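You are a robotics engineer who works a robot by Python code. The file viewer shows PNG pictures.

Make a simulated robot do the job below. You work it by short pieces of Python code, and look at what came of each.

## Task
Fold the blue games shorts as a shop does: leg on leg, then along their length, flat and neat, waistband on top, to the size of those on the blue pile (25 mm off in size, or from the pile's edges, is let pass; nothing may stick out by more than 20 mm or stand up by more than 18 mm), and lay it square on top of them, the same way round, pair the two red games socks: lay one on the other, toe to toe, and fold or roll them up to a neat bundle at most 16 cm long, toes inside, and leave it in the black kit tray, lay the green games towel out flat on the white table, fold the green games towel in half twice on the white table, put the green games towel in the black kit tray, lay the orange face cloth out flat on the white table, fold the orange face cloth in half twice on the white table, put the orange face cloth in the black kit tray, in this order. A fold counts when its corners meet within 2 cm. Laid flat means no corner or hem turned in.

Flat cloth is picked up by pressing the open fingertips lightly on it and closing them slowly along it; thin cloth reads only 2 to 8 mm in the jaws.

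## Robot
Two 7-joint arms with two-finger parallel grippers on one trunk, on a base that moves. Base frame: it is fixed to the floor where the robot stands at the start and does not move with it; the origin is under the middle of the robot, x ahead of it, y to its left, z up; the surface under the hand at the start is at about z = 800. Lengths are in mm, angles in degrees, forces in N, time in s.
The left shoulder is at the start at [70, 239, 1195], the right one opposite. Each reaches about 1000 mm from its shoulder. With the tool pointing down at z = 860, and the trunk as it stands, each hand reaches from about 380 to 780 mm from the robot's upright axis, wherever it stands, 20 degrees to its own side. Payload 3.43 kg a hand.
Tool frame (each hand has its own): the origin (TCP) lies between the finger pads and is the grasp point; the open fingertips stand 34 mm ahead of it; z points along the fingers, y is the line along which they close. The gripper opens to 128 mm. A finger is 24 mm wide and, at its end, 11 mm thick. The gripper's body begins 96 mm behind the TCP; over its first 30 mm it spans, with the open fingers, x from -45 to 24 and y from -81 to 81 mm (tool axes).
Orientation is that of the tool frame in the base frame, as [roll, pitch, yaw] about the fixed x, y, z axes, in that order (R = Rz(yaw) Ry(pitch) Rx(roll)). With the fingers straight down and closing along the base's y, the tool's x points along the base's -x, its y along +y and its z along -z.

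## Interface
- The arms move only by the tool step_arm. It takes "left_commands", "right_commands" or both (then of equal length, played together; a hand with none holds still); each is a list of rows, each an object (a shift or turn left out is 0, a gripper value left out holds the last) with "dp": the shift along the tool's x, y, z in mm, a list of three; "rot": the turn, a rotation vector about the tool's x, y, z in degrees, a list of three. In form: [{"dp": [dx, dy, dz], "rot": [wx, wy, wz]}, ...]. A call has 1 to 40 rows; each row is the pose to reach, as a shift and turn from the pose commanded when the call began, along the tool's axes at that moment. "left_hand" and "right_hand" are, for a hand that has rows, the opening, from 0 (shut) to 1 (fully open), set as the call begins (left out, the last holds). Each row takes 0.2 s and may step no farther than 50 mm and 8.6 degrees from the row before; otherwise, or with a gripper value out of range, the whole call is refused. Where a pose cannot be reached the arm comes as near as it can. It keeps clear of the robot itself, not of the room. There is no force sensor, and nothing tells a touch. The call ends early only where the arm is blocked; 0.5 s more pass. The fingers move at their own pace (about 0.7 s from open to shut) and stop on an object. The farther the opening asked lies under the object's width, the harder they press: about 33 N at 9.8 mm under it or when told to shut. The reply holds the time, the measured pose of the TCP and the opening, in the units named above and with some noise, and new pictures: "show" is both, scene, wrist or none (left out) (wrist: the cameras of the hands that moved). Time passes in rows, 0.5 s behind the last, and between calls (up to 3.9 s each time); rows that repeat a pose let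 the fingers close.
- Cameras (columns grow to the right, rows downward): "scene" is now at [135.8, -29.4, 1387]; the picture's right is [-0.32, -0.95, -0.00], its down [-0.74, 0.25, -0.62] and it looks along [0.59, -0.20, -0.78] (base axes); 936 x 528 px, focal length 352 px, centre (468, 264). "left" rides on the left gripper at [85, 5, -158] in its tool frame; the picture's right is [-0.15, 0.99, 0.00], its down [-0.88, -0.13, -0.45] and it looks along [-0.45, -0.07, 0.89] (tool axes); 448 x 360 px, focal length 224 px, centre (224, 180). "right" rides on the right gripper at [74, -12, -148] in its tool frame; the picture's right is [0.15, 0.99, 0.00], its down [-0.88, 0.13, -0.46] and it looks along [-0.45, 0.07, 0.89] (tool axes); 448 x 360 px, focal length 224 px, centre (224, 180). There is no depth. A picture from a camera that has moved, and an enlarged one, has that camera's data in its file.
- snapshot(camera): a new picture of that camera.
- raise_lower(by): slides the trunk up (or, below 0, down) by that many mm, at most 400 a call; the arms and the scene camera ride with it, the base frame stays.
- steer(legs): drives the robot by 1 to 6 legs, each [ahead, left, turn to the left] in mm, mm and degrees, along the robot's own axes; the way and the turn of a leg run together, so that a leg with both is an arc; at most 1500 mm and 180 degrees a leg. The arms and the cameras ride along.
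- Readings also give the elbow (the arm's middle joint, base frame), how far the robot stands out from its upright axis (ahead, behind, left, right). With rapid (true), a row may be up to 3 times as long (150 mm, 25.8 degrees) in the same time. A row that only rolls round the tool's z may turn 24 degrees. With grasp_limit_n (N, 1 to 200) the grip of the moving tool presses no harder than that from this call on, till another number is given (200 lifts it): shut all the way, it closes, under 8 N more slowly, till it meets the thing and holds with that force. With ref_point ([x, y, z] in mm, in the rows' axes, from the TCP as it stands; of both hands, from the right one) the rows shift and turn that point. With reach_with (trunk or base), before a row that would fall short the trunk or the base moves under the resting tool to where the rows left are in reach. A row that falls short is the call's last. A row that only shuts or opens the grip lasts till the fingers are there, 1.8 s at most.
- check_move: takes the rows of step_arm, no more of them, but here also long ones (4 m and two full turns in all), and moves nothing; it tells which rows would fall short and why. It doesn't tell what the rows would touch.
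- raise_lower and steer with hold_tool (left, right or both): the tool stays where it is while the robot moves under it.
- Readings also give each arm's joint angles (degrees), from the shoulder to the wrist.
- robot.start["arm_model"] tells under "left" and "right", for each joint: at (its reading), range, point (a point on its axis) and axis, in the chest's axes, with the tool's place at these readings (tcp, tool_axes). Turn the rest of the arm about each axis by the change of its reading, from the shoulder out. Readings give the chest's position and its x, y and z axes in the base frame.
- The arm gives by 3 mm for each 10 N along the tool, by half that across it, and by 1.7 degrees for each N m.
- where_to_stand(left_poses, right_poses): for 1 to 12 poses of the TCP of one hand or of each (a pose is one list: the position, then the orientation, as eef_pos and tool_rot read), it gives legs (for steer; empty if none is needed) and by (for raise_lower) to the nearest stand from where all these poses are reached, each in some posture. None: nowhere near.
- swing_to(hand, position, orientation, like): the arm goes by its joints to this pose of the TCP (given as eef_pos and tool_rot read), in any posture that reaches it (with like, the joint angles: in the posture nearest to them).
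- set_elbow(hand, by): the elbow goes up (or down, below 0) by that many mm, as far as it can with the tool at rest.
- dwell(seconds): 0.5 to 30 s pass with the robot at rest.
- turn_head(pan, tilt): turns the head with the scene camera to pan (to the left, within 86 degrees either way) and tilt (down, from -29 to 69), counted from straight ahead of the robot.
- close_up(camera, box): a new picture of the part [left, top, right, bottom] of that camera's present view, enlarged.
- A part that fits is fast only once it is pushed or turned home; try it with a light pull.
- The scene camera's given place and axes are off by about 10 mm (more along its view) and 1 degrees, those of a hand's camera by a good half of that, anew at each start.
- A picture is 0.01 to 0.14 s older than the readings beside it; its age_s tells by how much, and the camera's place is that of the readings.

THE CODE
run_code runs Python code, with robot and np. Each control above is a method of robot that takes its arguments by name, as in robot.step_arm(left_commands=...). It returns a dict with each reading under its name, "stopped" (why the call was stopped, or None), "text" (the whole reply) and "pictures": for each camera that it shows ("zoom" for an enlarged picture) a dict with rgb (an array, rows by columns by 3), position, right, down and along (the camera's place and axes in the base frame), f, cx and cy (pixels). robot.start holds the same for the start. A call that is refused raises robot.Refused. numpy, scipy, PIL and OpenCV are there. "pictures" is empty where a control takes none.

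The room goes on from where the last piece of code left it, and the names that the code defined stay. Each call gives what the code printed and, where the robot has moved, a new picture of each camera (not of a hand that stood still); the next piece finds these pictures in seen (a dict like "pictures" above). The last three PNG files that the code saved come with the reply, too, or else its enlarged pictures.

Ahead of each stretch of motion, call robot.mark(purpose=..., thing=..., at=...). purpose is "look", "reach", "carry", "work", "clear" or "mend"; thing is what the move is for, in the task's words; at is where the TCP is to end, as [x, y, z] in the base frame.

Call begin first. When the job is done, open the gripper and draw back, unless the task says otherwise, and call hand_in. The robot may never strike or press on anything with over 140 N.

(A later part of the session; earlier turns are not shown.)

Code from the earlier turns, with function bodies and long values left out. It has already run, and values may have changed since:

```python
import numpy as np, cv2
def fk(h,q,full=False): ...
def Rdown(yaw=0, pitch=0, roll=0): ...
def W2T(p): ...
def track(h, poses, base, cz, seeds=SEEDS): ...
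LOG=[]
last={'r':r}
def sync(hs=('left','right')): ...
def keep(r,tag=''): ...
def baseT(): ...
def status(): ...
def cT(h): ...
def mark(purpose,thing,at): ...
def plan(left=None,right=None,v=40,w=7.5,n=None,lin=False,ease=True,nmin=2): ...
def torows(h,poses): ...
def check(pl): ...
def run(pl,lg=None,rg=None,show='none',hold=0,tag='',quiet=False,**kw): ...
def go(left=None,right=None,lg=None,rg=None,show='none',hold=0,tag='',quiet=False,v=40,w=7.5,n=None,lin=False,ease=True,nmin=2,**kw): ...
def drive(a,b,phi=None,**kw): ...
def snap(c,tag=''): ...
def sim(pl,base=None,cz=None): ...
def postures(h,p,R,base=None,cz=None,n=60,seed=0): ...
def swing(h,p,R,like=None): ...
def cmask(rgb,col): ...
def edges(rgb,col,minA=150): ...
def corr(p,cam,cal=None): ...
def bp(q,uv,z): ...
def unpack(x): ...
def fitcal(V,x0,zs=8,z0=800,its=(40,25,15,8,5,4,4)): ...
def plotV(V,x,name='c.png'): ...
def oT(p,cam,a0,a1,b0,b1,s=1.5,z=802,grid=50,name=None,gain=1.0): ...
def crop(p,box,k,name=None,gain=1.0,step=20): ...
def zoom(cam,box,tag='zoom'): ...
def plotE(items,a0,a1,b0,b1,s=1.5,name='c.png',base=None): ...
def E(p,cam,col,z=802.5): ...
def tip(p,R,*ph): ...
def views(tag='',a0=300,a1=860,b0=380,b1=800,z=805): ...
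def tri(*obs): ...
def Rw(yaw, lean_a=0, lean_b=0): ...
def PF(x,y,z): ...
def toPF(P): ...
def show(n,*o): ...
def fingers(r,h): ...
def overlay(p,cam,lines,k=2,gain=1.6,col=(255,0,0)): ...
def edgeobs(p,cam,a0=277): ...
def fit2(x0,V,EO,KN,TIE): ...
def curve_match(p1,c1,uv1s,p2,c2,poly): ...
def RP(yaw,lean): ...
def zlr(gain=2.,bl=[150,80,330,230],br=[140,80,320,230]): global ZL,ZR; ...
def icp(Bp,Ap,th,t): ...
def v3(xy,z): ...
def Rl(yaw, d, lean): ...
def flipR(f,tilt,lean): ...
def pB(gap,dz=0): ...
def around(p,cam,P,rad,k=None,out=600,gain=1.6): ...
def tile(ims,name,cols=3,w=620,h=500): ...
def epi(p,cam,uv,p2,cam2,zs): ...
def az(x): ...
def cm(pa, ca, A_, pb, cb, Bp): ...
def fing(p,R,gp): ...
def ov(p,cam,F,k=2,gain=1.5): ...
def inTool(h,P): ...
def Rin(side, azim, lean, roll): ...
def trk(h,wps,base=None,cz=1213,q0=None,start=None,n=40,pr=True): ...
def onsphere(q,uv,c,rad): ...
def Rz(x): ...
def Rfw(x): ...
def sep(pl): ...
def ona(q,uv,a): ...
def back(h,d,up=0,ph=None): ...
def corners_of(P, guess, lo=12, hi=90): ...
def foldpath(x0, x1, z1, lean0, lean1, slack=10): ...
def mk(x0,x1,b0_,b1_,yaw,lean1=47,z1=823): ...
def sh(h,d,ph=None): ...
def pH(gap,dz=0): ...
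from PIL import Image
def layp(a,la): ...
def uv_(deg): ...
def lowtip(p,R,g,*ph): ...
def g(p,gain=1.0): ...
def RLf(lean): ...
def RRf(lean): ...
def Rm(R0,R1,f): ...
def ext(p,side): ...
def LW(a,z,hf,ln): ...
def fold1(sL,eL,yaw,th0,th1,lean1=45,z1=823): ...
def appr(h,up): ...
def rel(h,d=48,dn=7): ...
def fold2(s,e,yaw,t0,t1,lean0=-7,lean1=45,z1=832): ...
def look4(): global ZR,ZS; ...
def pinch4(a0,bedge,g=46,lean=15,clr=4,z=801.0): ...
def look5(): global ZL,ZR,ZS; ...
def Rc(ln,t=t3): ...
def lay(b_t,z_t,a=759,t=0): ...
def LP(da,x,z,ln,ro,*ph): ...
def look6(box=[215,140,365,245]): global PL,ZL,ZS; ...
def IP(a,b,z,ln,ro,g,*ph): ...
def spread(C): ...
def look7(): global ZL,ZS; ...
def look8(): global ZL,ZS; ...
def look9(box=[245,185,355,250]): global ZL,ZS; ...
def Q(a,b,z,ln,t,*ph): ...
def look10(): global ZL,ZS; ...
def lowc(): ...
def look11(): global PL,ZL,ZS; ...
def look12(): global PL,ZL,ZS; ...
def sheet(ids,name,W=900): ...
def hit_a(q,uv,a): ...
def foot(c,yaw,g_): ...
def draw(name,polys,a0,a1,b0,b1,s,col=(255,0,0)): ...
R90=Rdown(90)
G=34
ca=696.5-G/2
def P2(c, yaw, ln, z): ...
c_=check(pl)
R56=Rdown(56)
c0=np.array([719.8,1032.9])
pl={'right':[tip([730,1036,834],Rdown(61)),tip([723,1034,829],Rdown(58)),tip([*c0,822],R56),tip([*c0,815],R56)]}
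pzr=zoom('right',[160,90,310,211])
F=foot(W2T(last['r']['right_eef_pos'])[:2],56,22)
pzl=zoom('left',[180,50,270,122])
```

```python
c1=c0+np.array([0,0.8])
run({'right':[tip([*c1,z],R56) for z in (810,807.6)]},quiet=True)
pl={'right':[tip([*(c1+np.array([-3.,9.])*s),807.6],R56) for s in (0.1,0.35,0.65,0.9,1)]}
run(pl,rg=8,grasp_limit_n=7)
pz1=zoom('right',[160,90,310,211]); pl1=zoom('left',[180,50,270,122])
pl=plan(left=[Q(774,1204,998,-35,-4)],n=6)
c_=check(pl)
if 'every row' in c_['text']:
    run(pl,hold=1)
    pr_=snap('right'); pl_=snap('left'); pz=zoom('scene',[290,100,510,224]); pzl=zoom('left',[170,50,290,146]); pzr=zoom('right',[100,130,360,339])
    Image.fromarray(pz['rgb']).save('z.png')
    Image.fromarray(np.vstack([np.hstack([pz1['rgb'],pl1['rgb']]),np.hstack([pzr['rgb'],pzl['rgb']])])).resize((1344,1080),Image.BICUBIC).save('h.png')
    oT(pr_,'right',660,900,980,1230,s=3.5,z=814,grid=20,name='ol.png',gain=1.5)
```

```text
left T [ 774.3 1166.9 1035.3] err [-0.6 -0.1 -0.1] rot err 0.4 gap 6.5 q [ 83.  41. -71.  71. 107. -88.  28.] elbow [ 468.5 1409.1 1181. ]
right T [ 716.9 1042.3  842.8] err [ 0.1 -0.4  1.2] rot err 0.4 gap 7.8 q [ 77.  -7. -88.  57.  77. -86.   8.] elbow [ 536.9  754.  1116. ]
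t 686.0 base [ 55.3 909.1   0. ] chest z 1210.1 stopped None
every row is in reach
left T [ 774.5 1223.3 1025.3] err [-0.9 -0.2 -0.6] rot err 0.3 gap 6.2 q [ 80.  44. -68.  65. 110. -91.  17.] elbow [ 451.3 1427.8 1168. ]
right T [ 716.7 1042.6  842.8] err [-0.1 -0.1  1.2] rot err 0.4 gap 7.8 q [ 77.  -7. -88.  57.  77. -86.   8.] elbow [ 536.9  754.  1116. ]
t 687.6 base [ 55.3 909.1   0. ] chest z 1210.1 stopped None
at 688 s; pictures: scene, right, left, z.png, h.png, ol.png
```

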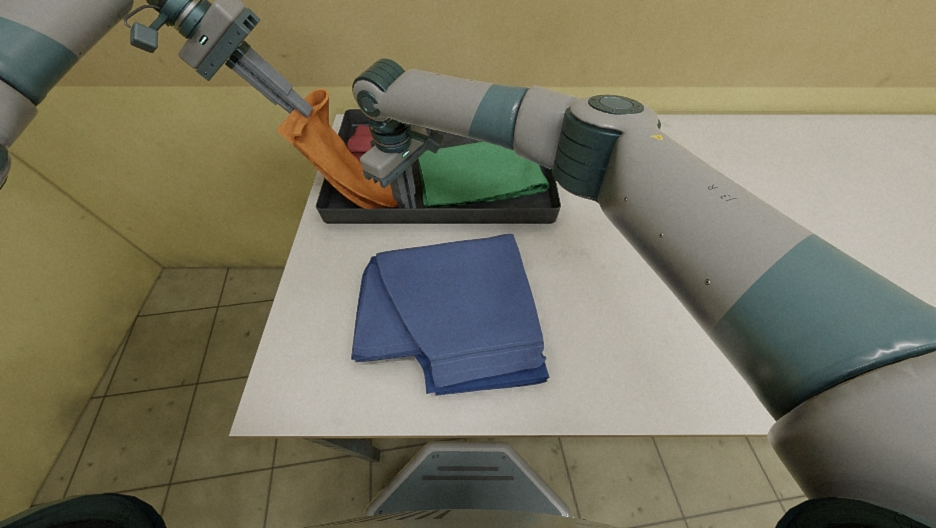

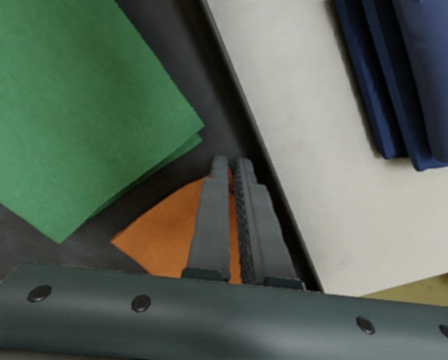

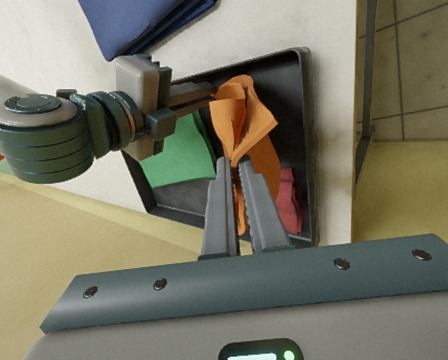

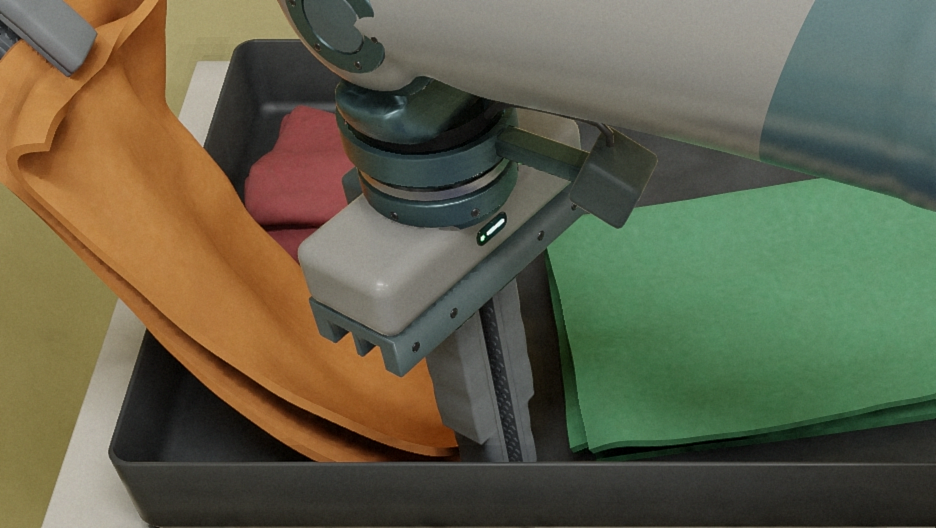

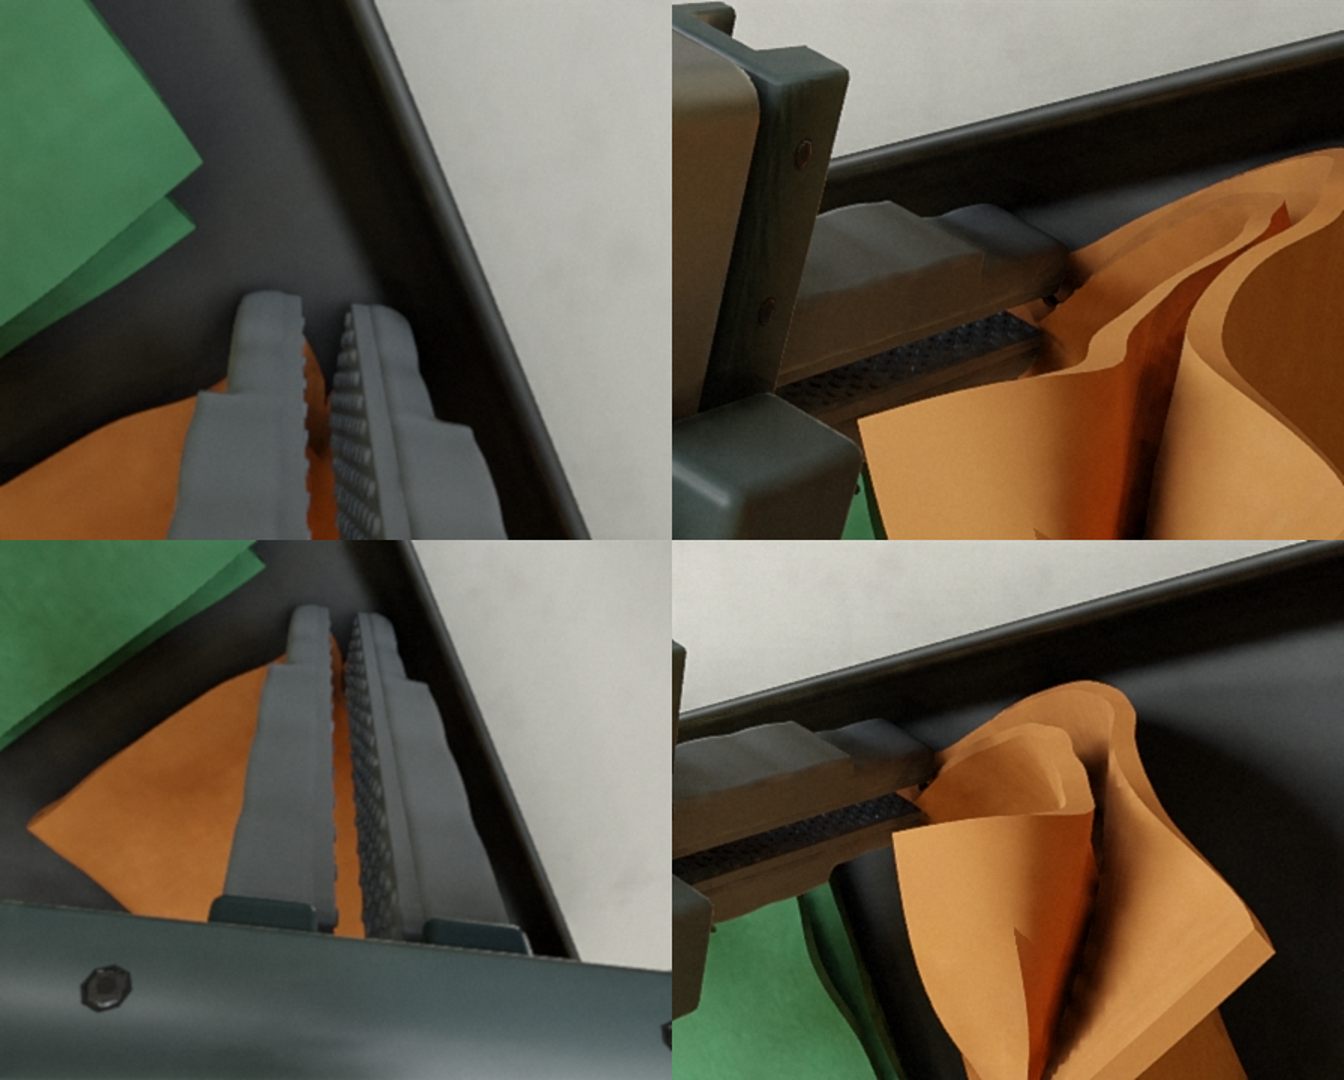

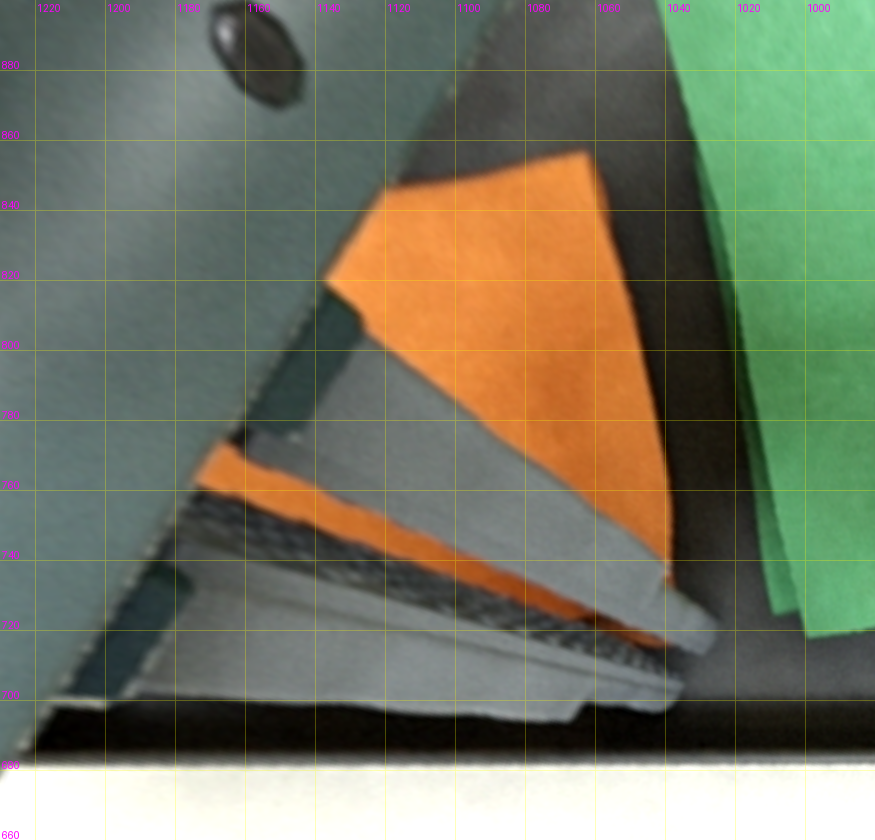

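```python
mark('mend','orange face cloth',Q(785,1198,938,-10,-2)[0])
pl=plan(left=[Q(784,1208,975,-27,-4),Q(786,1206,955,-18,-3),Q(785,1198,938,-10,-2)],n=9)
c_=check(pl); sim(pl)
if 'every row' in c_['text']:
    run(pl,hold=1)
    pr_=snap('right'); pl_=snap('left'); pz=zoom('scene',[290,120,490,233]); pzl=zoom('left',[100,30,290,183])
    Image.fromarray(pz['rgb']).save('z.png')
    Image.fromarray(np.hstack([pr_['rgb'],pzl['rgb']])).resize((1792,720),Image.BICUBIC).save('h.png')
    oT(pl_,'left',660,900,980,1230,s=3.5,z=812,grid=20,name='ol.png',gain=1.3)
```

```text
every row is in reach
left ik err 0.4 q end [ 84.  37. -79.  68.  92. -90.  28.]
clear [ 61.  291.6]
left T [ 784.6 1204.   971.3] err [-0.6  0.1 -0.2] rot err 0.1 gap 6.2 q [ 84.  39. -80.  72.  92. -90.  31.] elbow [ 479.4 1394.4 1183. ]
right T [ 716.8 1042.6  842.7] err [-0.  -0.1  1.1] rot err 0.4 gap 7.8 q [ 77.  -7. -88.  57.  77. -85.   8.] elbow [ 535.6  754.5 1116. ]
t 690.0 base [ 55.3 909.1   0. ] chest z 1211.2 stopped None
at 690 s; pictures: scene, left, z.png, h.png, ol.png
```

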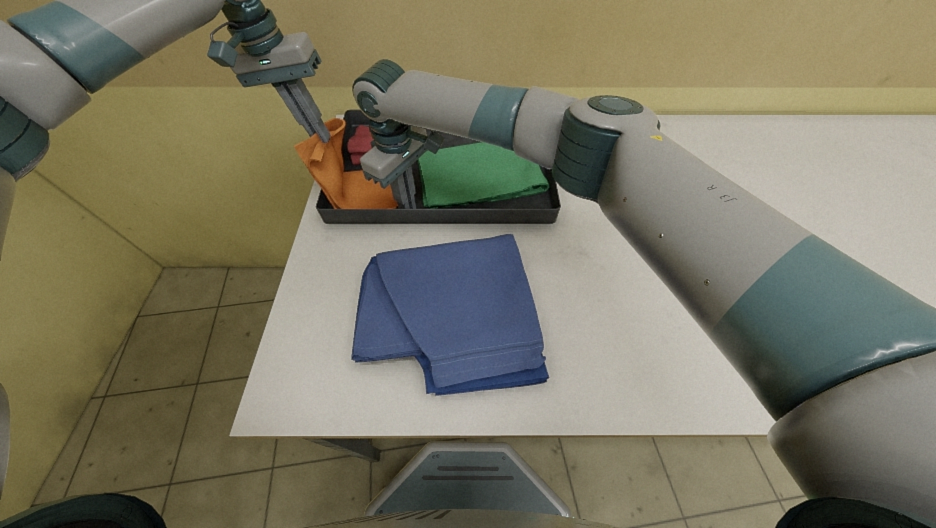

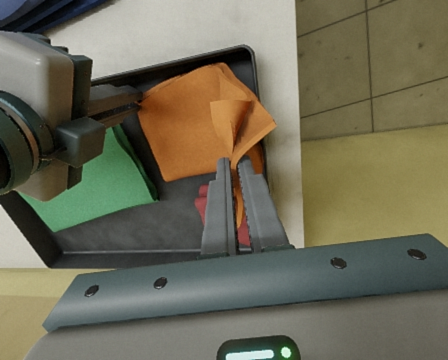

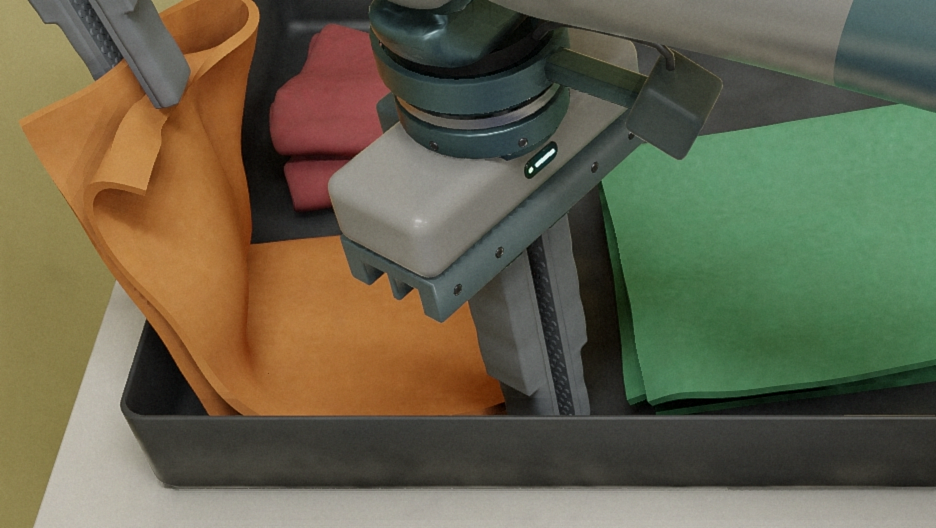

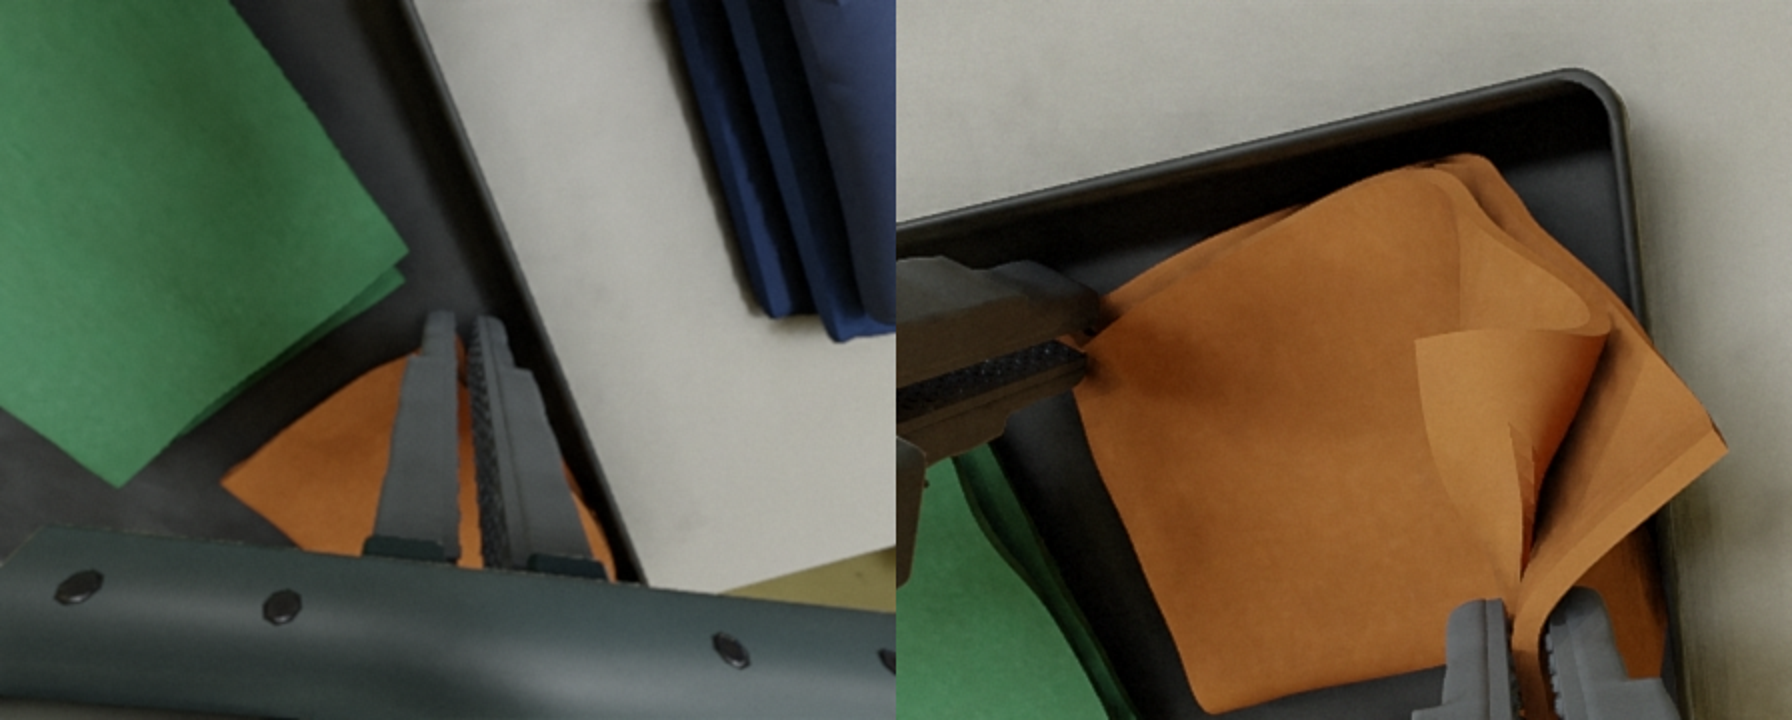

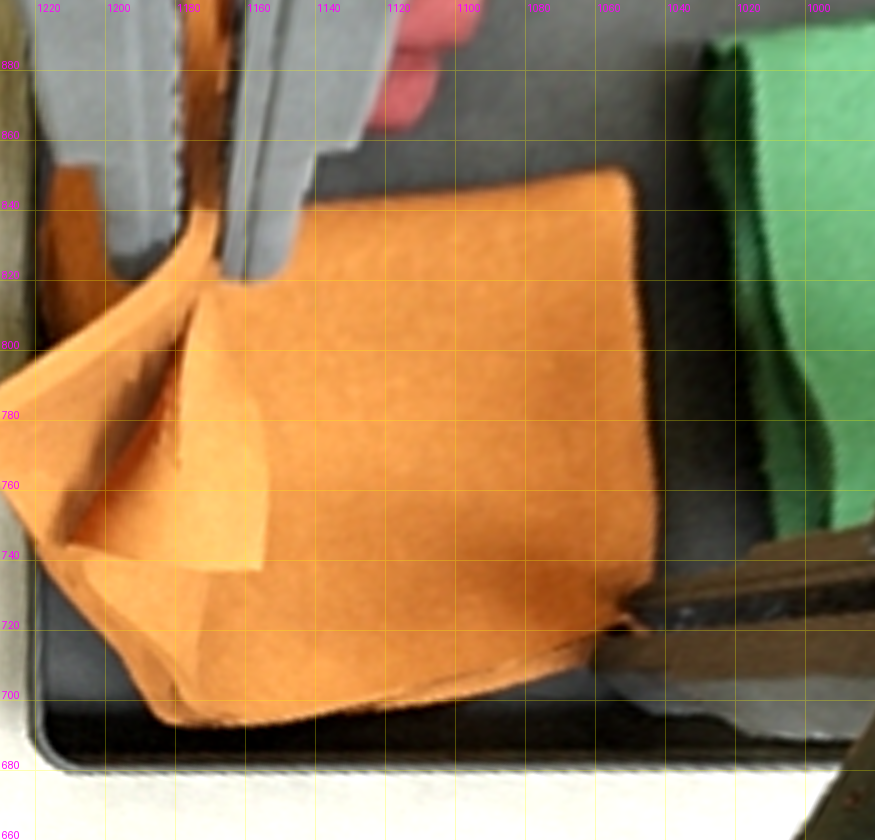

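```python
c2=c1+np.array([-3.,9.])
mark('clear','orange face cloth',tip([*(c2+[2,-2]),838],R56)[0])
run({'right':[tip([*c2,z],R56) for z in (811,816)]},quiet=True)
run({'right':[tip([*(c2+d_),z],R56) for z,d_ in ((818,[1,0]),(823,[2,-1]),(831,[3,-2]),(838,[3,-2]))]},rg=18,grasp_limit_n=20)
pr_=snap('right'); pl_=snap('left'); pzl=zoom('left',[100,60,200,140]); pzr=zoom('right',[160,90,310,211])
Image.fromarray(np.hstack([pzr['rgb'],pzl['rgb']])).resize((1792,720),Image.BICUBIC).save('h.png')
oT(pzl,'left',680,780,1000,1120,s=7,z=812,grid=10,name='o1.png',gain=1.3)
oT(pzr,'right',680,780,1000,1120,s=7,z=812,grid=10,name='o2.png',gain=1.5)
```

```text
left T [ 784.5 1204.   971.2] err [-0.7  0.1 -0.3] rot err 0.1 gap 6.2 q [ 84.  39. -80.  72.  92. -90.  31.] elbow [ 479.5 1394.3 1182. ]
right T [ 719.5 1040.9  871.9] err [-0.3  0.2 -0.1] rot err 0.4 gap 17.8 q [ 80.  -6. -88.  58.  80. -87.   8.] elbow [ 540.8  750.1 1136. ]
t 692.3 base [ 55.3 909.1   0. ] chest z 1210.3 stopped None
at 692 s; pictures: scene, right, h.png, o1.png, o2.png
```

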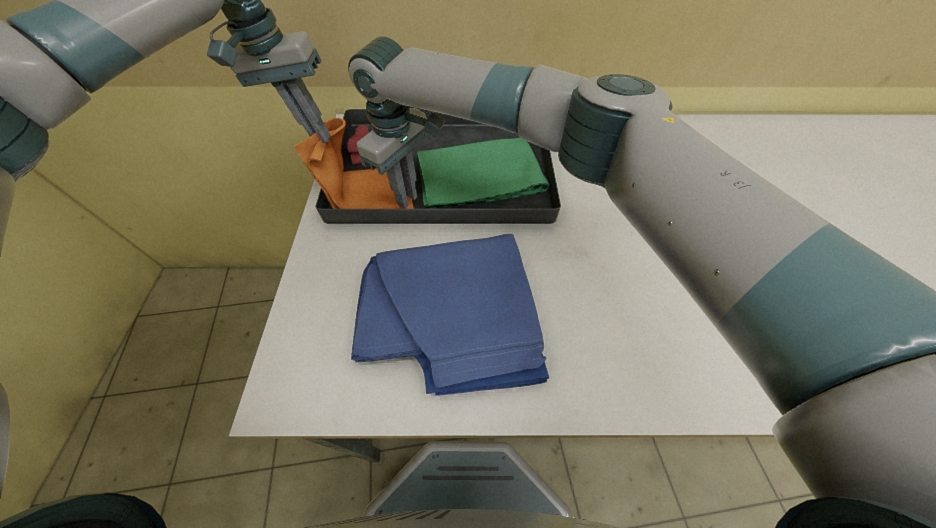

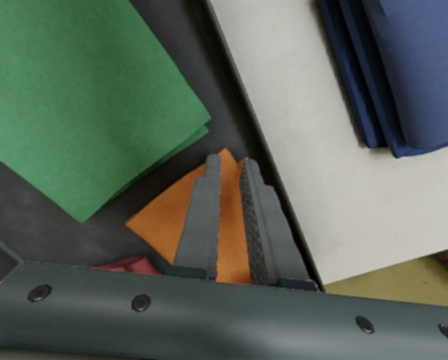

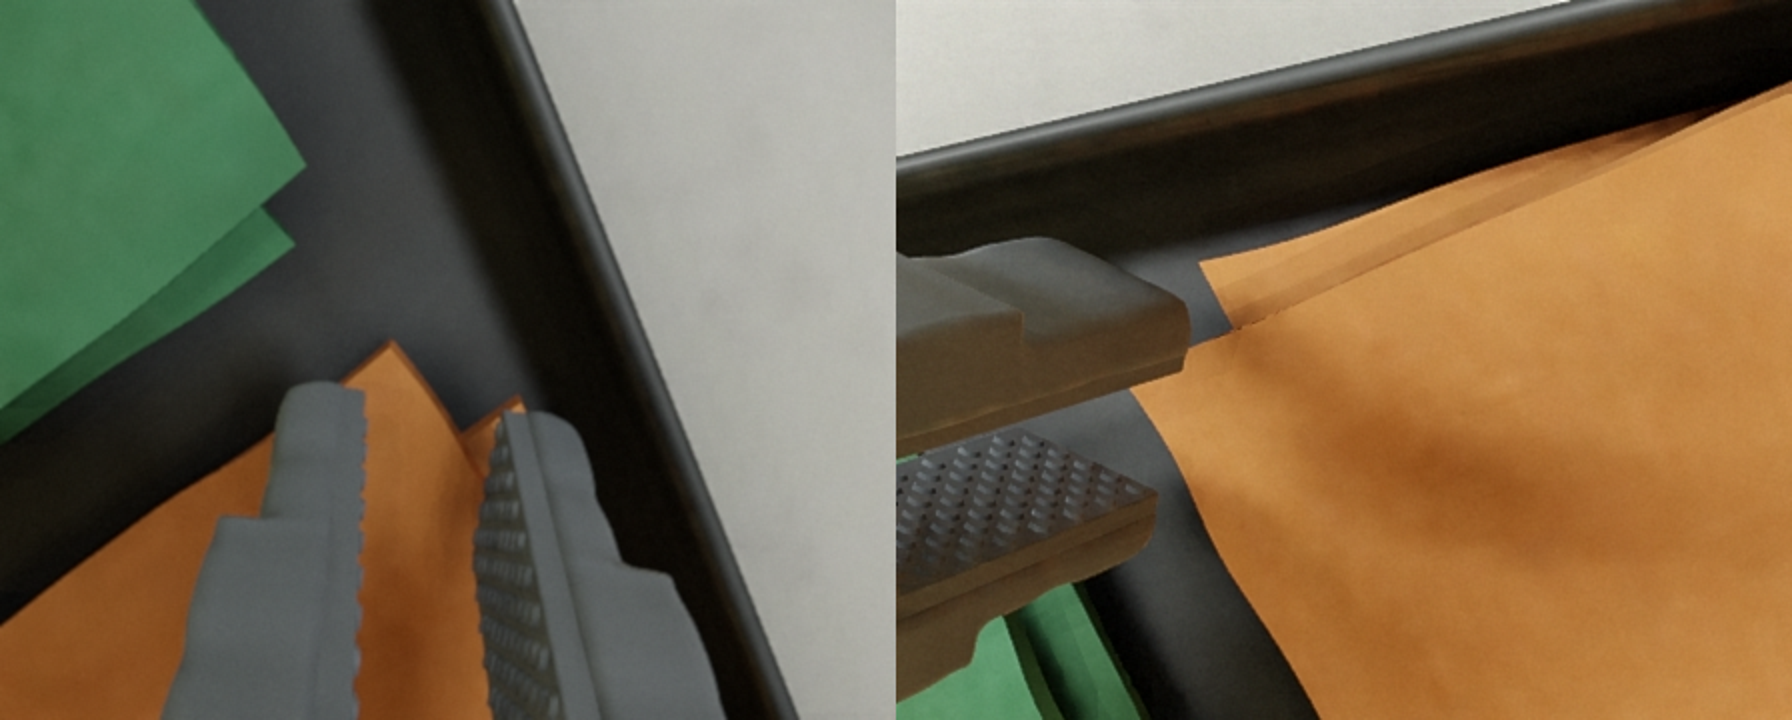

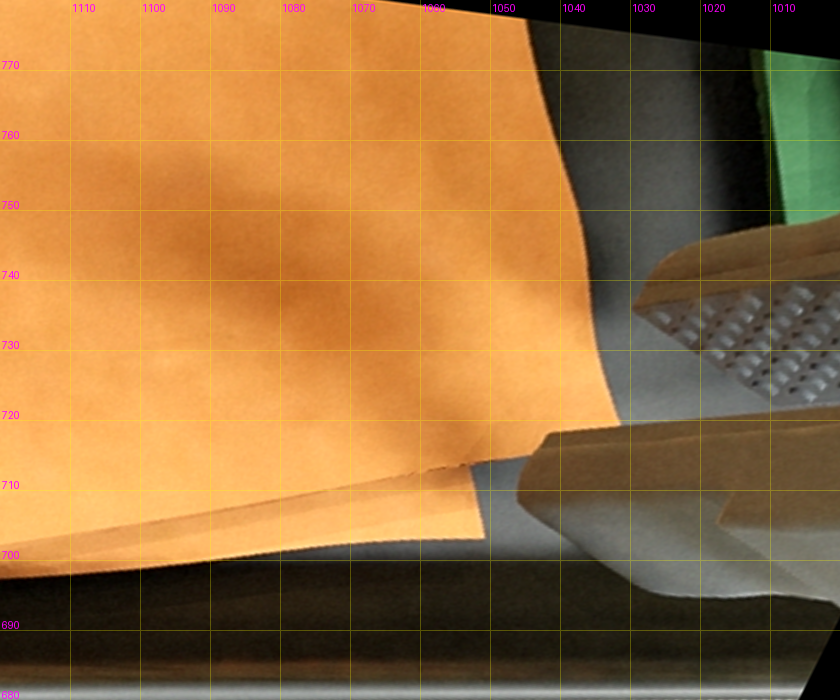

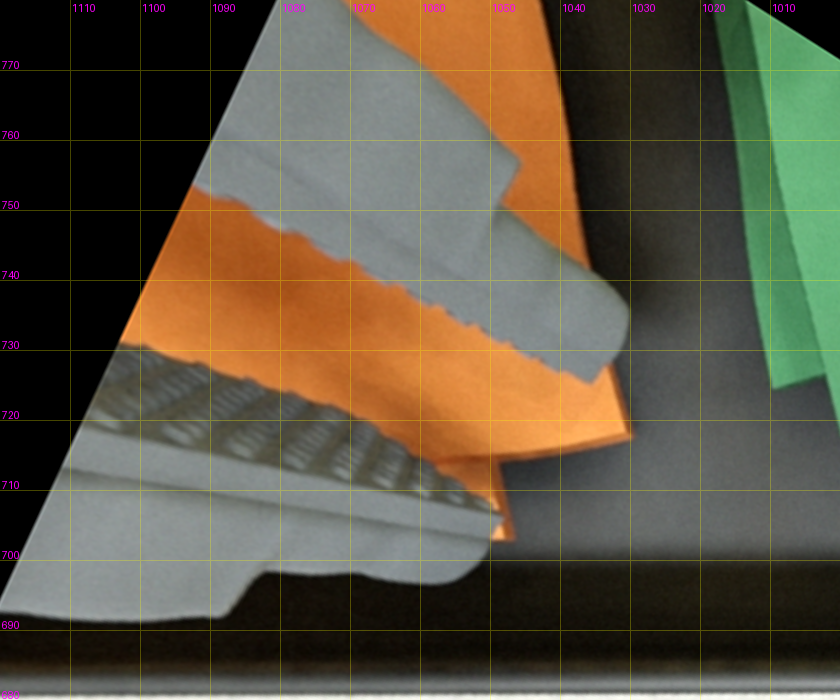

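```python
ps=snap('scene'); q=corr(ps,'scene')
for uv in [(160,265),(90,210),(20,155),(100,380),(50,480)]: print(uv,bp(q,uv,0))
for ln in (-55,-65,-75):
    pl=plan(left=[Q(787,1245,945,-40,-4),Q(788,1285,925,ln,-6)])
    c_=check(pl); sim(pl)
    e,qs=track('left',pl['left'],baseT(),1210,[last['r']['left_joint angles']]); p,R,pts,axs=fk('left',qs[-1],True); print('elbow,wrist',np.round(pts[3]+[55,909,1210]),np.round(pts[5]+[55,909,1210]))
ids=[i for i,e in enumerate(LOG) if e['cam']=='scene' and e['p']['rgb'].shape[1]==936 and abs(e['p']['f']-352)<3 and corr(e['p'],'scene')['along'][1]>0.35]
print(ids)
if ids: sheet(ids[:2]+ids[-2:],'a.png')
```

```text
(160, 265) [1097.1 2349.6    0. ]
(90, 210) [1435.5 2876.3    0. ]
(20, 155) [1859.9 3536.7   -0. ]
(100, 380) [ 569.  2325.3    0. ]
(50, 480) [ 240.9 2302.9    0. ]
left hand would fall short: row 8, 9 (row 8: the arm is stretched; short by 3.0 mm and 1.0 degrees; the last pose is in reach with the trunk moved by -100.0 mm; with reach_with the robot looks for a place from which the rows are in reach)
left ik err 13.6 q end [  79.   28.  -65.    5.  117. -107.  -26.]
clear [ 66.8 296.4]
elbow,wrist [ 507. 1328. 1148.] [ 797. 1492. 1089.]
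left hand would fall short: row 8, 9, 10 (row 8: the arm is stretched; short by 6.0 mm and 2.0 degrees; no clear posture reaches the last pose from here; it does with the base 71.0 mm ahead and 71.0 to the left; it does with the tool turned by [14.0, -18.0, 19.0] degrees about the base axes; with reach_with the robot looks for a place from which the rows are in reach)
left ik err 30.3 q end [  75.   30.  -56.    5.  119. -110.  -25.]
clear [ 68.1 296.4]
elbow,wrist [ 497. 1343. 1131.] [ 777. 1515. 1055.]
left hand would fall short: row 8, 9, 10, 11 (row 8: the arm is stretched; short by 7.0 mm and 4.0 degrees; no clear posture reaches the last pose from here; it does with the base 100.0 mm ahead and 0.0 to the left and the trunk moved by -150.0; it does with the tool turned by [16.0, -15.0, 21.0] degrees about the base axes; with reach_with the robot looks for a place from which the rows are in reach)
left ik err 41.2 q end [  73.   31.  -51.    5.  123. -112.  -24.]
clear [ 68.7 296.4]
elbow,wrist [ 490. 1348. 1117.] [ 766. 1523. 1029.]
[3, 4, 5, 7]
at 692 s; pictures: scene, a.png
```

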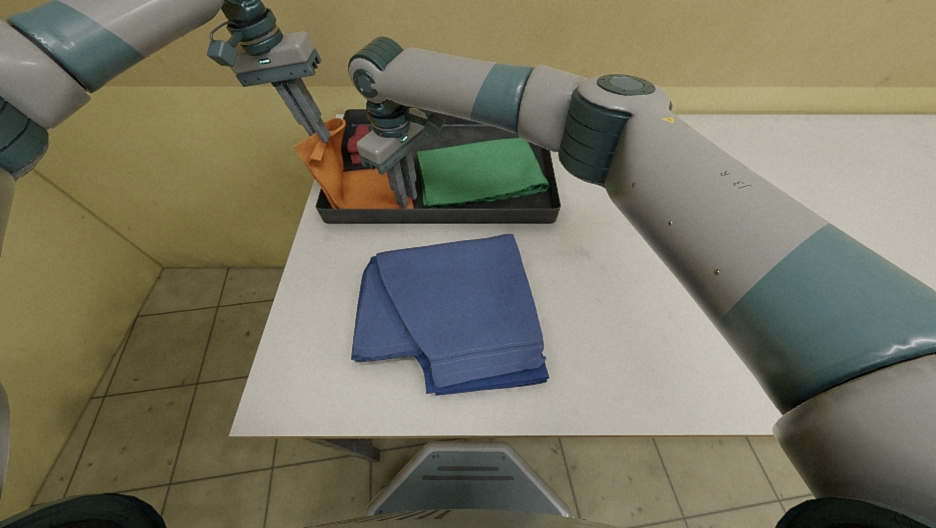

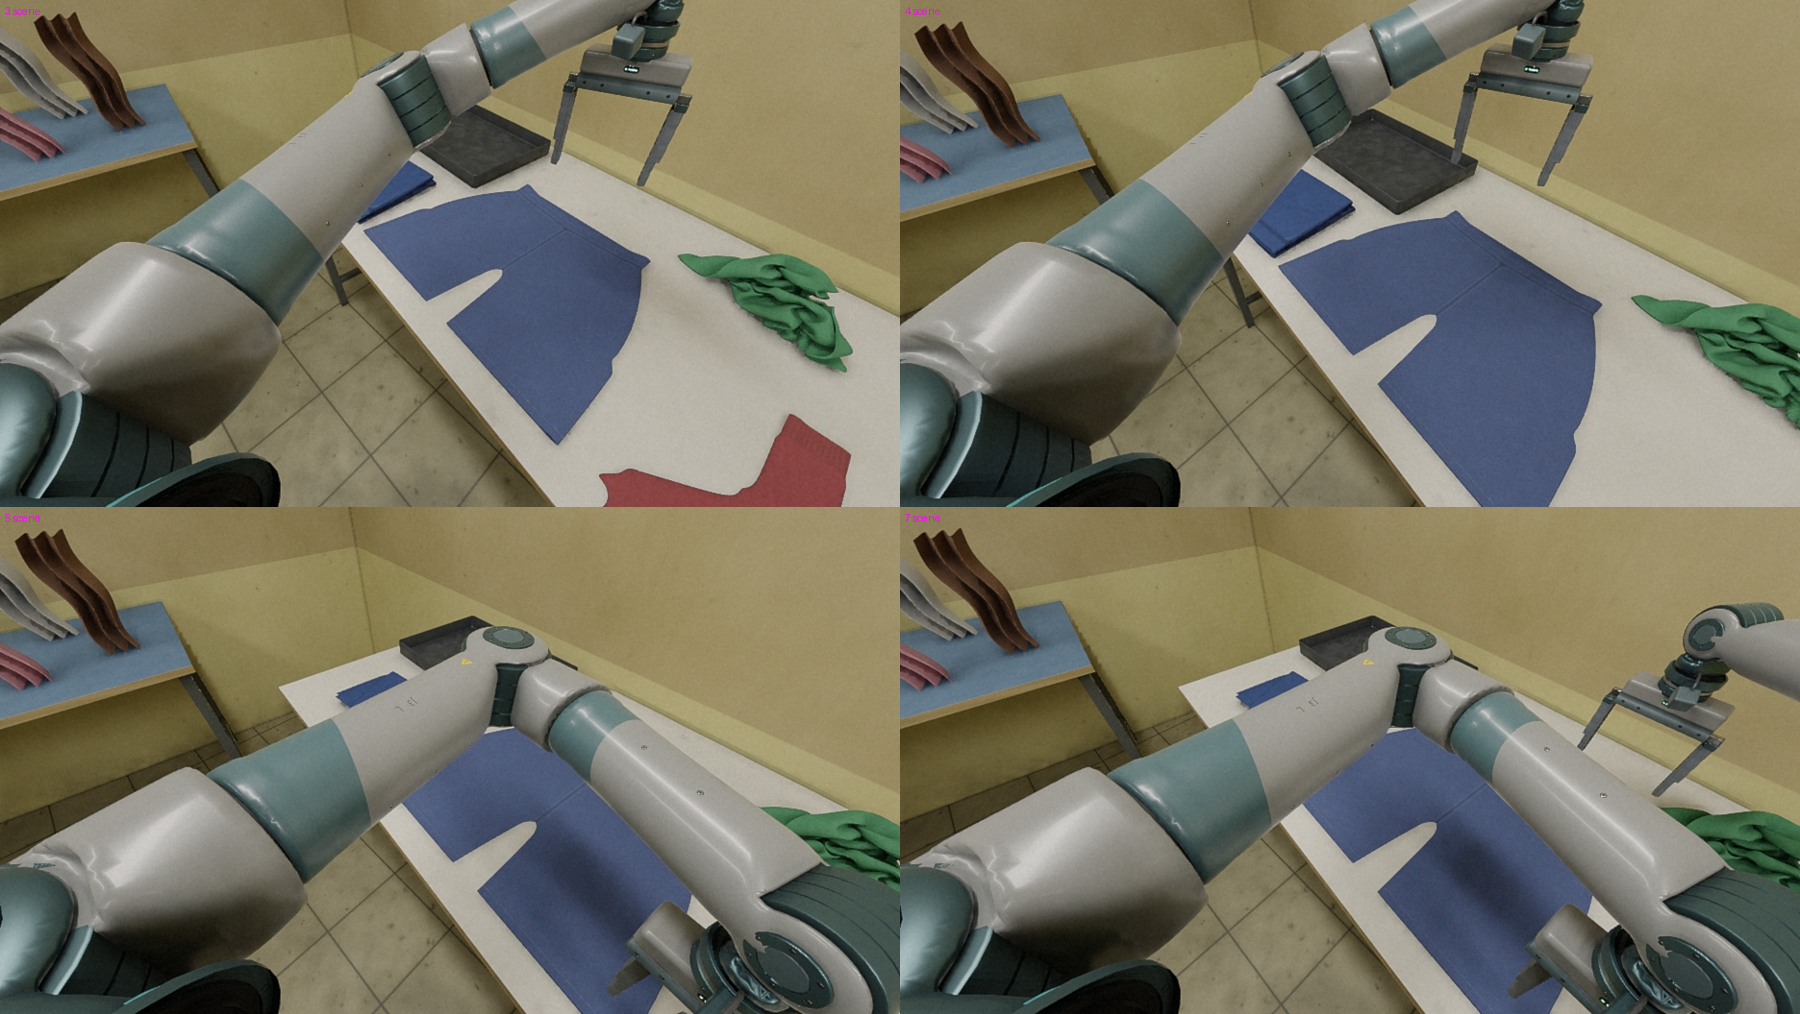

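```python
q=corr(LOG[5]['p'],'scene')
for uv in [(193,665-507),(163,601-507),(0,715-507)]: print(bp(q,np.array(uv)*936/900,800), bp(q,np.array(uv)*936/900,750))
bs=[W2T([*e['r']['robot x, y, heading'][:2],0])[:2] for e in LOG if e['r'] is not None and 'robot x, y, heading' in e['r']]
print('max base b',np.max(np.array(bs),0))
print({k:v for k,v in last['r'].items() if 'stand' in k or 'out' in k})
def probe(base,cz,ln,P=(788,1285,925),yw=-6):
    q0=last['r']['left_joint angles']
    w=[Q(785,1198,938,-10,-2),Q(787,1245,945,-40,-4),Q(*P,ln,yw),Q(785,1215,945,ln+10,-4),Q(778,1150,925,-40,0),Q(768,1076,835,-15,2)]
    e,qs=trk('left',w,base=base,cz=cz,pr=False,n=60)
    e2,qr=trk('right',[tip([700,1050,866],R90),tip([682,1052,807],R90)],base=base,cz=cz,pr=False)
    print(base,cz,ln,'L %.1f'%e,np.round(qs[5:].min(0)),np.round(qs[5:].max(0)),'R %.1f'%e2,np.round(qr[-1]))
for bb in (1000,1060,1120):
    for ln in (-60,-72): probe((55,bb,0),1210,ln)
```

```text
[  89.  1582.3  800. ] [  84.2 1697.3  750. ]
[  87.6 2300.8  800. ] [  82.6 2477.   750. ]
[-391.9 1607.8  800. ] [-437.8 1724.9  750. ]
max base b [ 63.2 909.2]
{"right joints allow a turn about the tool's z of": [170.0, -180.0], 'stands out': [780.0, 300.0, 570.0, 300.0]}
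(55, 1000, 0) 1210 -60 L 0.5 [ 70.  23. -84.  28.  88. -99. -11.] [ 82.  38. -60.  73. 123. -74.  49.] R 0.3 [ 77.   6. -91.  76.  79. -84. -20.]
(55, 1000, 0) 1210 -72 L 9.3 [  67.   23.  -84.   10.   88. -106.  -20.] [ 81.  38. -56.  73. 128. -75.  49.] R 0.3 [ 77.   6. -91.  76.  79. -84. -20.]
(55, 1060, 0) 1210 -60 L 0.4 [ 68.  16. -85.  42.  87. -91.  -2.] [ 82.  36. -58.  72. 123. -72.  52.] R 0.1 [ 77.  14. -91.  83.  78. -84. -21.]
(55, 1060, 0) 1210 -72 L 0.5 [ 65.  16. -85.  26.  88. -99. -12.] [ 81.  35. -54.  73. 129. -72.  52.] R 0.1 [ 77.  14. -91.  83.  78. -84. -21.]
(55, 1120, 0) 1210 -60 L 0.3 [ 66.   9. -85.  49.  87. -85.   4.] [ 82.  32. -57.  71. 121. -70.  54.] R 0.5 [ 77.  21. -91.  87.  78. -84. -23.]
(55, 1120, 0) 1210 -72 L 0.5 [ 63.   9. -86.  39.  87. -90.  -4.] [ 82.  32. -52.  71. 128. -70.  54.] R 0.5 [ 77.  21. -91.  87.  78. -84. -23.]
at 692 s; pictures: none, as the robot has not moved
```

```python
pz=zoom('scene',[270,400,600,528]); Image.fromarray(np.clip(pz['rgb']*1.4,0,255).astype(np.uint8)).save('z.png'); print(pz['rgb'].shape)
q=corr(ps,'scene')
for uv in [(372,464),(378,460),(365,445),(300,438)]: print(uv,bp(q,uv,0))
for uv in [(430,443),(505,443),(380,513),(560,513)]: print(uv,[np.round(bp(q,uv,z)[:2]) for z in (100,200,300)])
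```

```text
(528, 936, 3)
(372, 464) [ 291.1 1237.    -0. ]
(378, 460) [ 303.2 1218.2    0. ]
(365, 445) [ 349.1 1270.4    0. ]
(300, 438) [ 370.4 1503.8    0. ]
(430, 443) [array([ 345., 1034.]), array([ 334., 1024.]), array([ 323., 1015.])]
(505, 443) [array([346., 789.]), array([335., 798.]), array([323., 808.])]
(380, 513) [array([ 158., 1170.]), array([ 161., 1150.]), array([ 165., 1130.])]
(560, 513) [array([160., 635.]), array([163., 657.]), array([166., 679.])]
at 692 s; pictures: z.png
```

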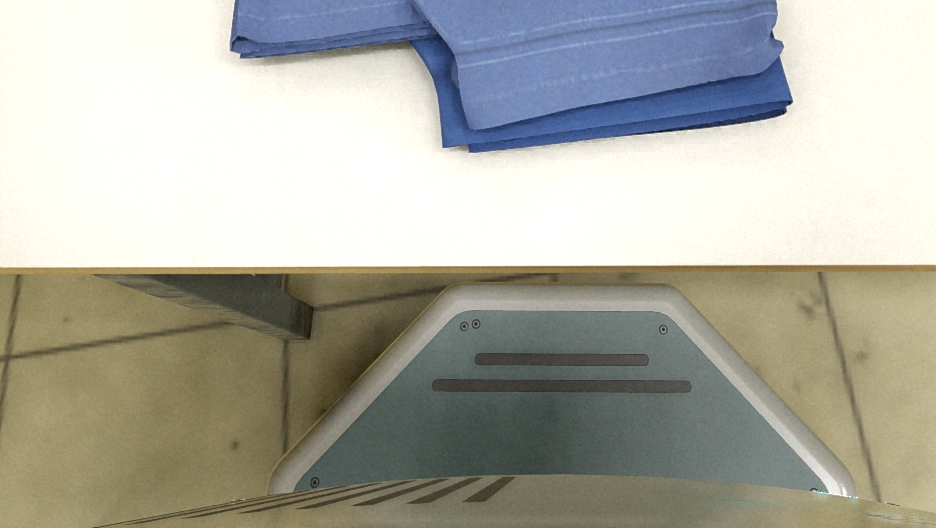

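```python
q=corr(pz,'scene')
leg=np.array([bp(q,uv,0) for uv in [(308,338),(315,308),(285,340)]]); print(leg)
for z in (0,50,100,200):
    A,B,C=[bp(q,uv,z)[:2] for uv in [(447,286),(272,470),(672,285)]]
    t=(B-A)/np.linalg.norm(B-A); nn=np.array([t[1],-t[0]])
    print(z,A,B,C,'normal',nn,'gap now',(leg[0,:2]-A)@nn,'at b=990',(leg[0,:2]-A-[0,81])@nn)
for bb,ph in ((985,0),(990,-5),(975,-8)):
    for cz in (1210,1170):
        for ln in (-60,-66): probe((55,bb,ph),cz,ln,P=(786,1283,925))
```

```text
[[ 300.2 1215.7    0. ]
 [ 332.4 1211.7    0. ]
 [ 298.  1243.2    0. ]]
0 [ 357.2 1051.4] [ 168.7 1237.9] [359.3 772.1] normal [0.7 0.7] gap now 76.67182916067829 at b=990 19.09532614636188
50 [ 351.6 1046.4] [ 169.9 1226.2] [353.6 777.2] normal [0.7 0.7] gap now 84.17653949098386 at b=990 26.600036476667487
100 [ 346.  1041.4] [ 171.1 1214.4] [347.9 782.3] normal [0.7 0.7] gap now 91.68124982128924 at b=990 34.10474680697288
200 [ 334.7 1031.4] [ 173.5 1191. ] [336.6 792.5] normal [0.7 0.7] gap now 106.69067048190016 at b=990 49.114167467583805
(55, 985, 0) 1210 -60 L 0.5 [  71.   24.  -84.   25.   88. -100.  -13.] [ 82.  39. -60.  73. 123. -74.  48.] R 0.2 [ 77.   4. -91.  74.  79. -84. -20.]
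(55, 985, 0) 1210 -66 L 3.8 [  69.   24.  -84.   10.   88. -106.  -21.] [ 82.  39. -59.  73. 125. -75.  48.] R 0.2 [ 77.   4. -91.  74.  79. -84. -20.]
(55, 985, 0) 1170 -60 L 0.5 [  73.   25.  -83.   31.   90. -100.   -7.] [ 85.  39. -60.  75. 124. -77.  49.] R 0.2 [ 80.   5. -89.  76.  81. -87. -19.]
(55, 985, 0) 1170 -66 L 0.5 [  71.   25.  -83.   20.   90. -105.  -13.] [ 85.  39. -58.  75. 126. -77.  49.] R 0.2 [ 80.   5. -89.  76.  81. -87. -19.]
(55, 990, -5) 1210 -60 L 0.5 [ 67.  31. -84.  39.  88. -95.  -8.] [ 81.  47. -60.  79. 128. -72.  52.] R 0.1 [ 77.  -2. -92.  69.  79. -84. -24.]
(55, 990, -5) 1210 -66 L 0.5 [  66.   31.  -84.   31.   88. -100.  -12.] [ 81.  47. -58.  79. 131. -73.  52.] R 0.1 [ 77.  -2. -92.  69.  79. -84. -24.]
(55, 990, -5) 1170 -60 L 0.4 [ 70.  32. -83.  43.  90. -96.  -3.] [ 84.  48. -59.  80. 128. -75.  53.] R 0.1 [ 80.  -1. -90.  71.  81. -87. -23.]
(55, 990, -5) 1170 -66 L 0.5 [ 68.  32. -83.  37.  90. -99.  -7.] [ 84.  48. -58.  80. 132. -75.  53.] R 0.1 [ 80.  -1. -90.  71.  81. -87. -23.]
(55, 975, -8) 1210 -60 L 0.5 [ 66.  38. -84.  41.  89. -95.  -9.] [ 81.  53. -61.  82. 130. -72.  52.] R 0.1 [ 77.  -8. -92.  63.  79. -84. -26.]
(55, 975, -8) 1210 -66 L 0.5 [  64.   38.  -84.   33.   89. -100.  -13.] [ 80.  53. -59.  82. 134. -72.  52.] R 0.1 [ 77.  -8. -92.  63.  79. -84. -26.]
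(55, 975, -8) 1170 -60 L 0.4 [ 68.  38. -83.  45.  90. -96.  -4.] [ 84.  54. -60.  84. 131. -75.  53.] R 0.1 [ 80.  -8. -90.  65.  81. -87. -25.]
(55, 975, -8) 1170 -66 L 0.5 [ 67.  38. -83.  39.  90. -99.  -8.] [ 84.  54. -59.  84. 134. -75.  53.] R 0.1 [ 80.  -8. -90.  65.  81. -87. -25.]
at 692 s; pictures: none, as the robot has not moved
```

```python
ca=699.5-G/2
mark('mend','orange face cloth',tip([ca,1053,822],R90)[0])
pl=plan(right=[tip([717,1042,862],Rdown(62)),tip([ca,1053,868],R90)],v=22,w=8.2)
run(pl,rg=G,quiet=True)
drive(55,975,-8,hold_tool='both')
pl=plan(right=[tip([ca,1053,860],R90),tip([ca,1053,822],R90)],v=18)
c_=check(pl)
if 'every row' in c_['text']:
    run(pl)
    pr_=snap('right'); pzr=zoom('right',[140,110,290,231]); pzl=zoom('left',[100,40,220,136])
    F=foot(W2T(last['r']['right_eef_pos'])[:2],90,G)
    oT(pzl,'left',650,750,1000,1120,s=7,z=810,grid=10,name='o1.png',gain=1.3); draw('o1.png',F,650,750,1000,1120,7)
    oT(pzr,'right',650,750,1000,1120,s=7,z=810,grid=10,name='o2.png',gain=1.5); draw('o2.png',F,650,750,1000,1120,7)
```

```text
left T [ 784.2 1205.9  971.4] err [0. 0. 0.] rot err 0.0 gap 6.2 q [ 83.  47. -79.  83.  92. -89.  41.] elbow [ 510.9 1448.9 1179. ]
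right T [ 682.2 1054.8  901.8] err [0. 0. 0.] rot err 0.0 gap 34.0 q [ 82.  -7. -89.  68.  82. -89. -23.] elbow [ 516.8  754.8 1153. ]
t 696.4 base [ 57.7 975.5  -8.2] chest z 1209.9 stopped None
every row is in reach
left T [ 784.3 1205.4  971.2] err [ 0.1 -0.5 -0.2] rot err 0.0 gap 6.2 q [ 83.  47. -79.  82.  92. -89.  41.] elbow [ 511.8 1449.3 1179. ]
right T [ 682.7 1052.7  856.4] err [ 0.2 -0.3  0.4] rot err 0.2 gap 34.0 q [ 78.  -7. -91.  66.  79. -86. -24.] elbow [ 512.   758.2 1125. ]
t 697.5 base [ 57.7 975.4  -8.2] chest z 1209.9 stopped None
at 698 s; pictures: scene, right, o1.png, o2.png
```

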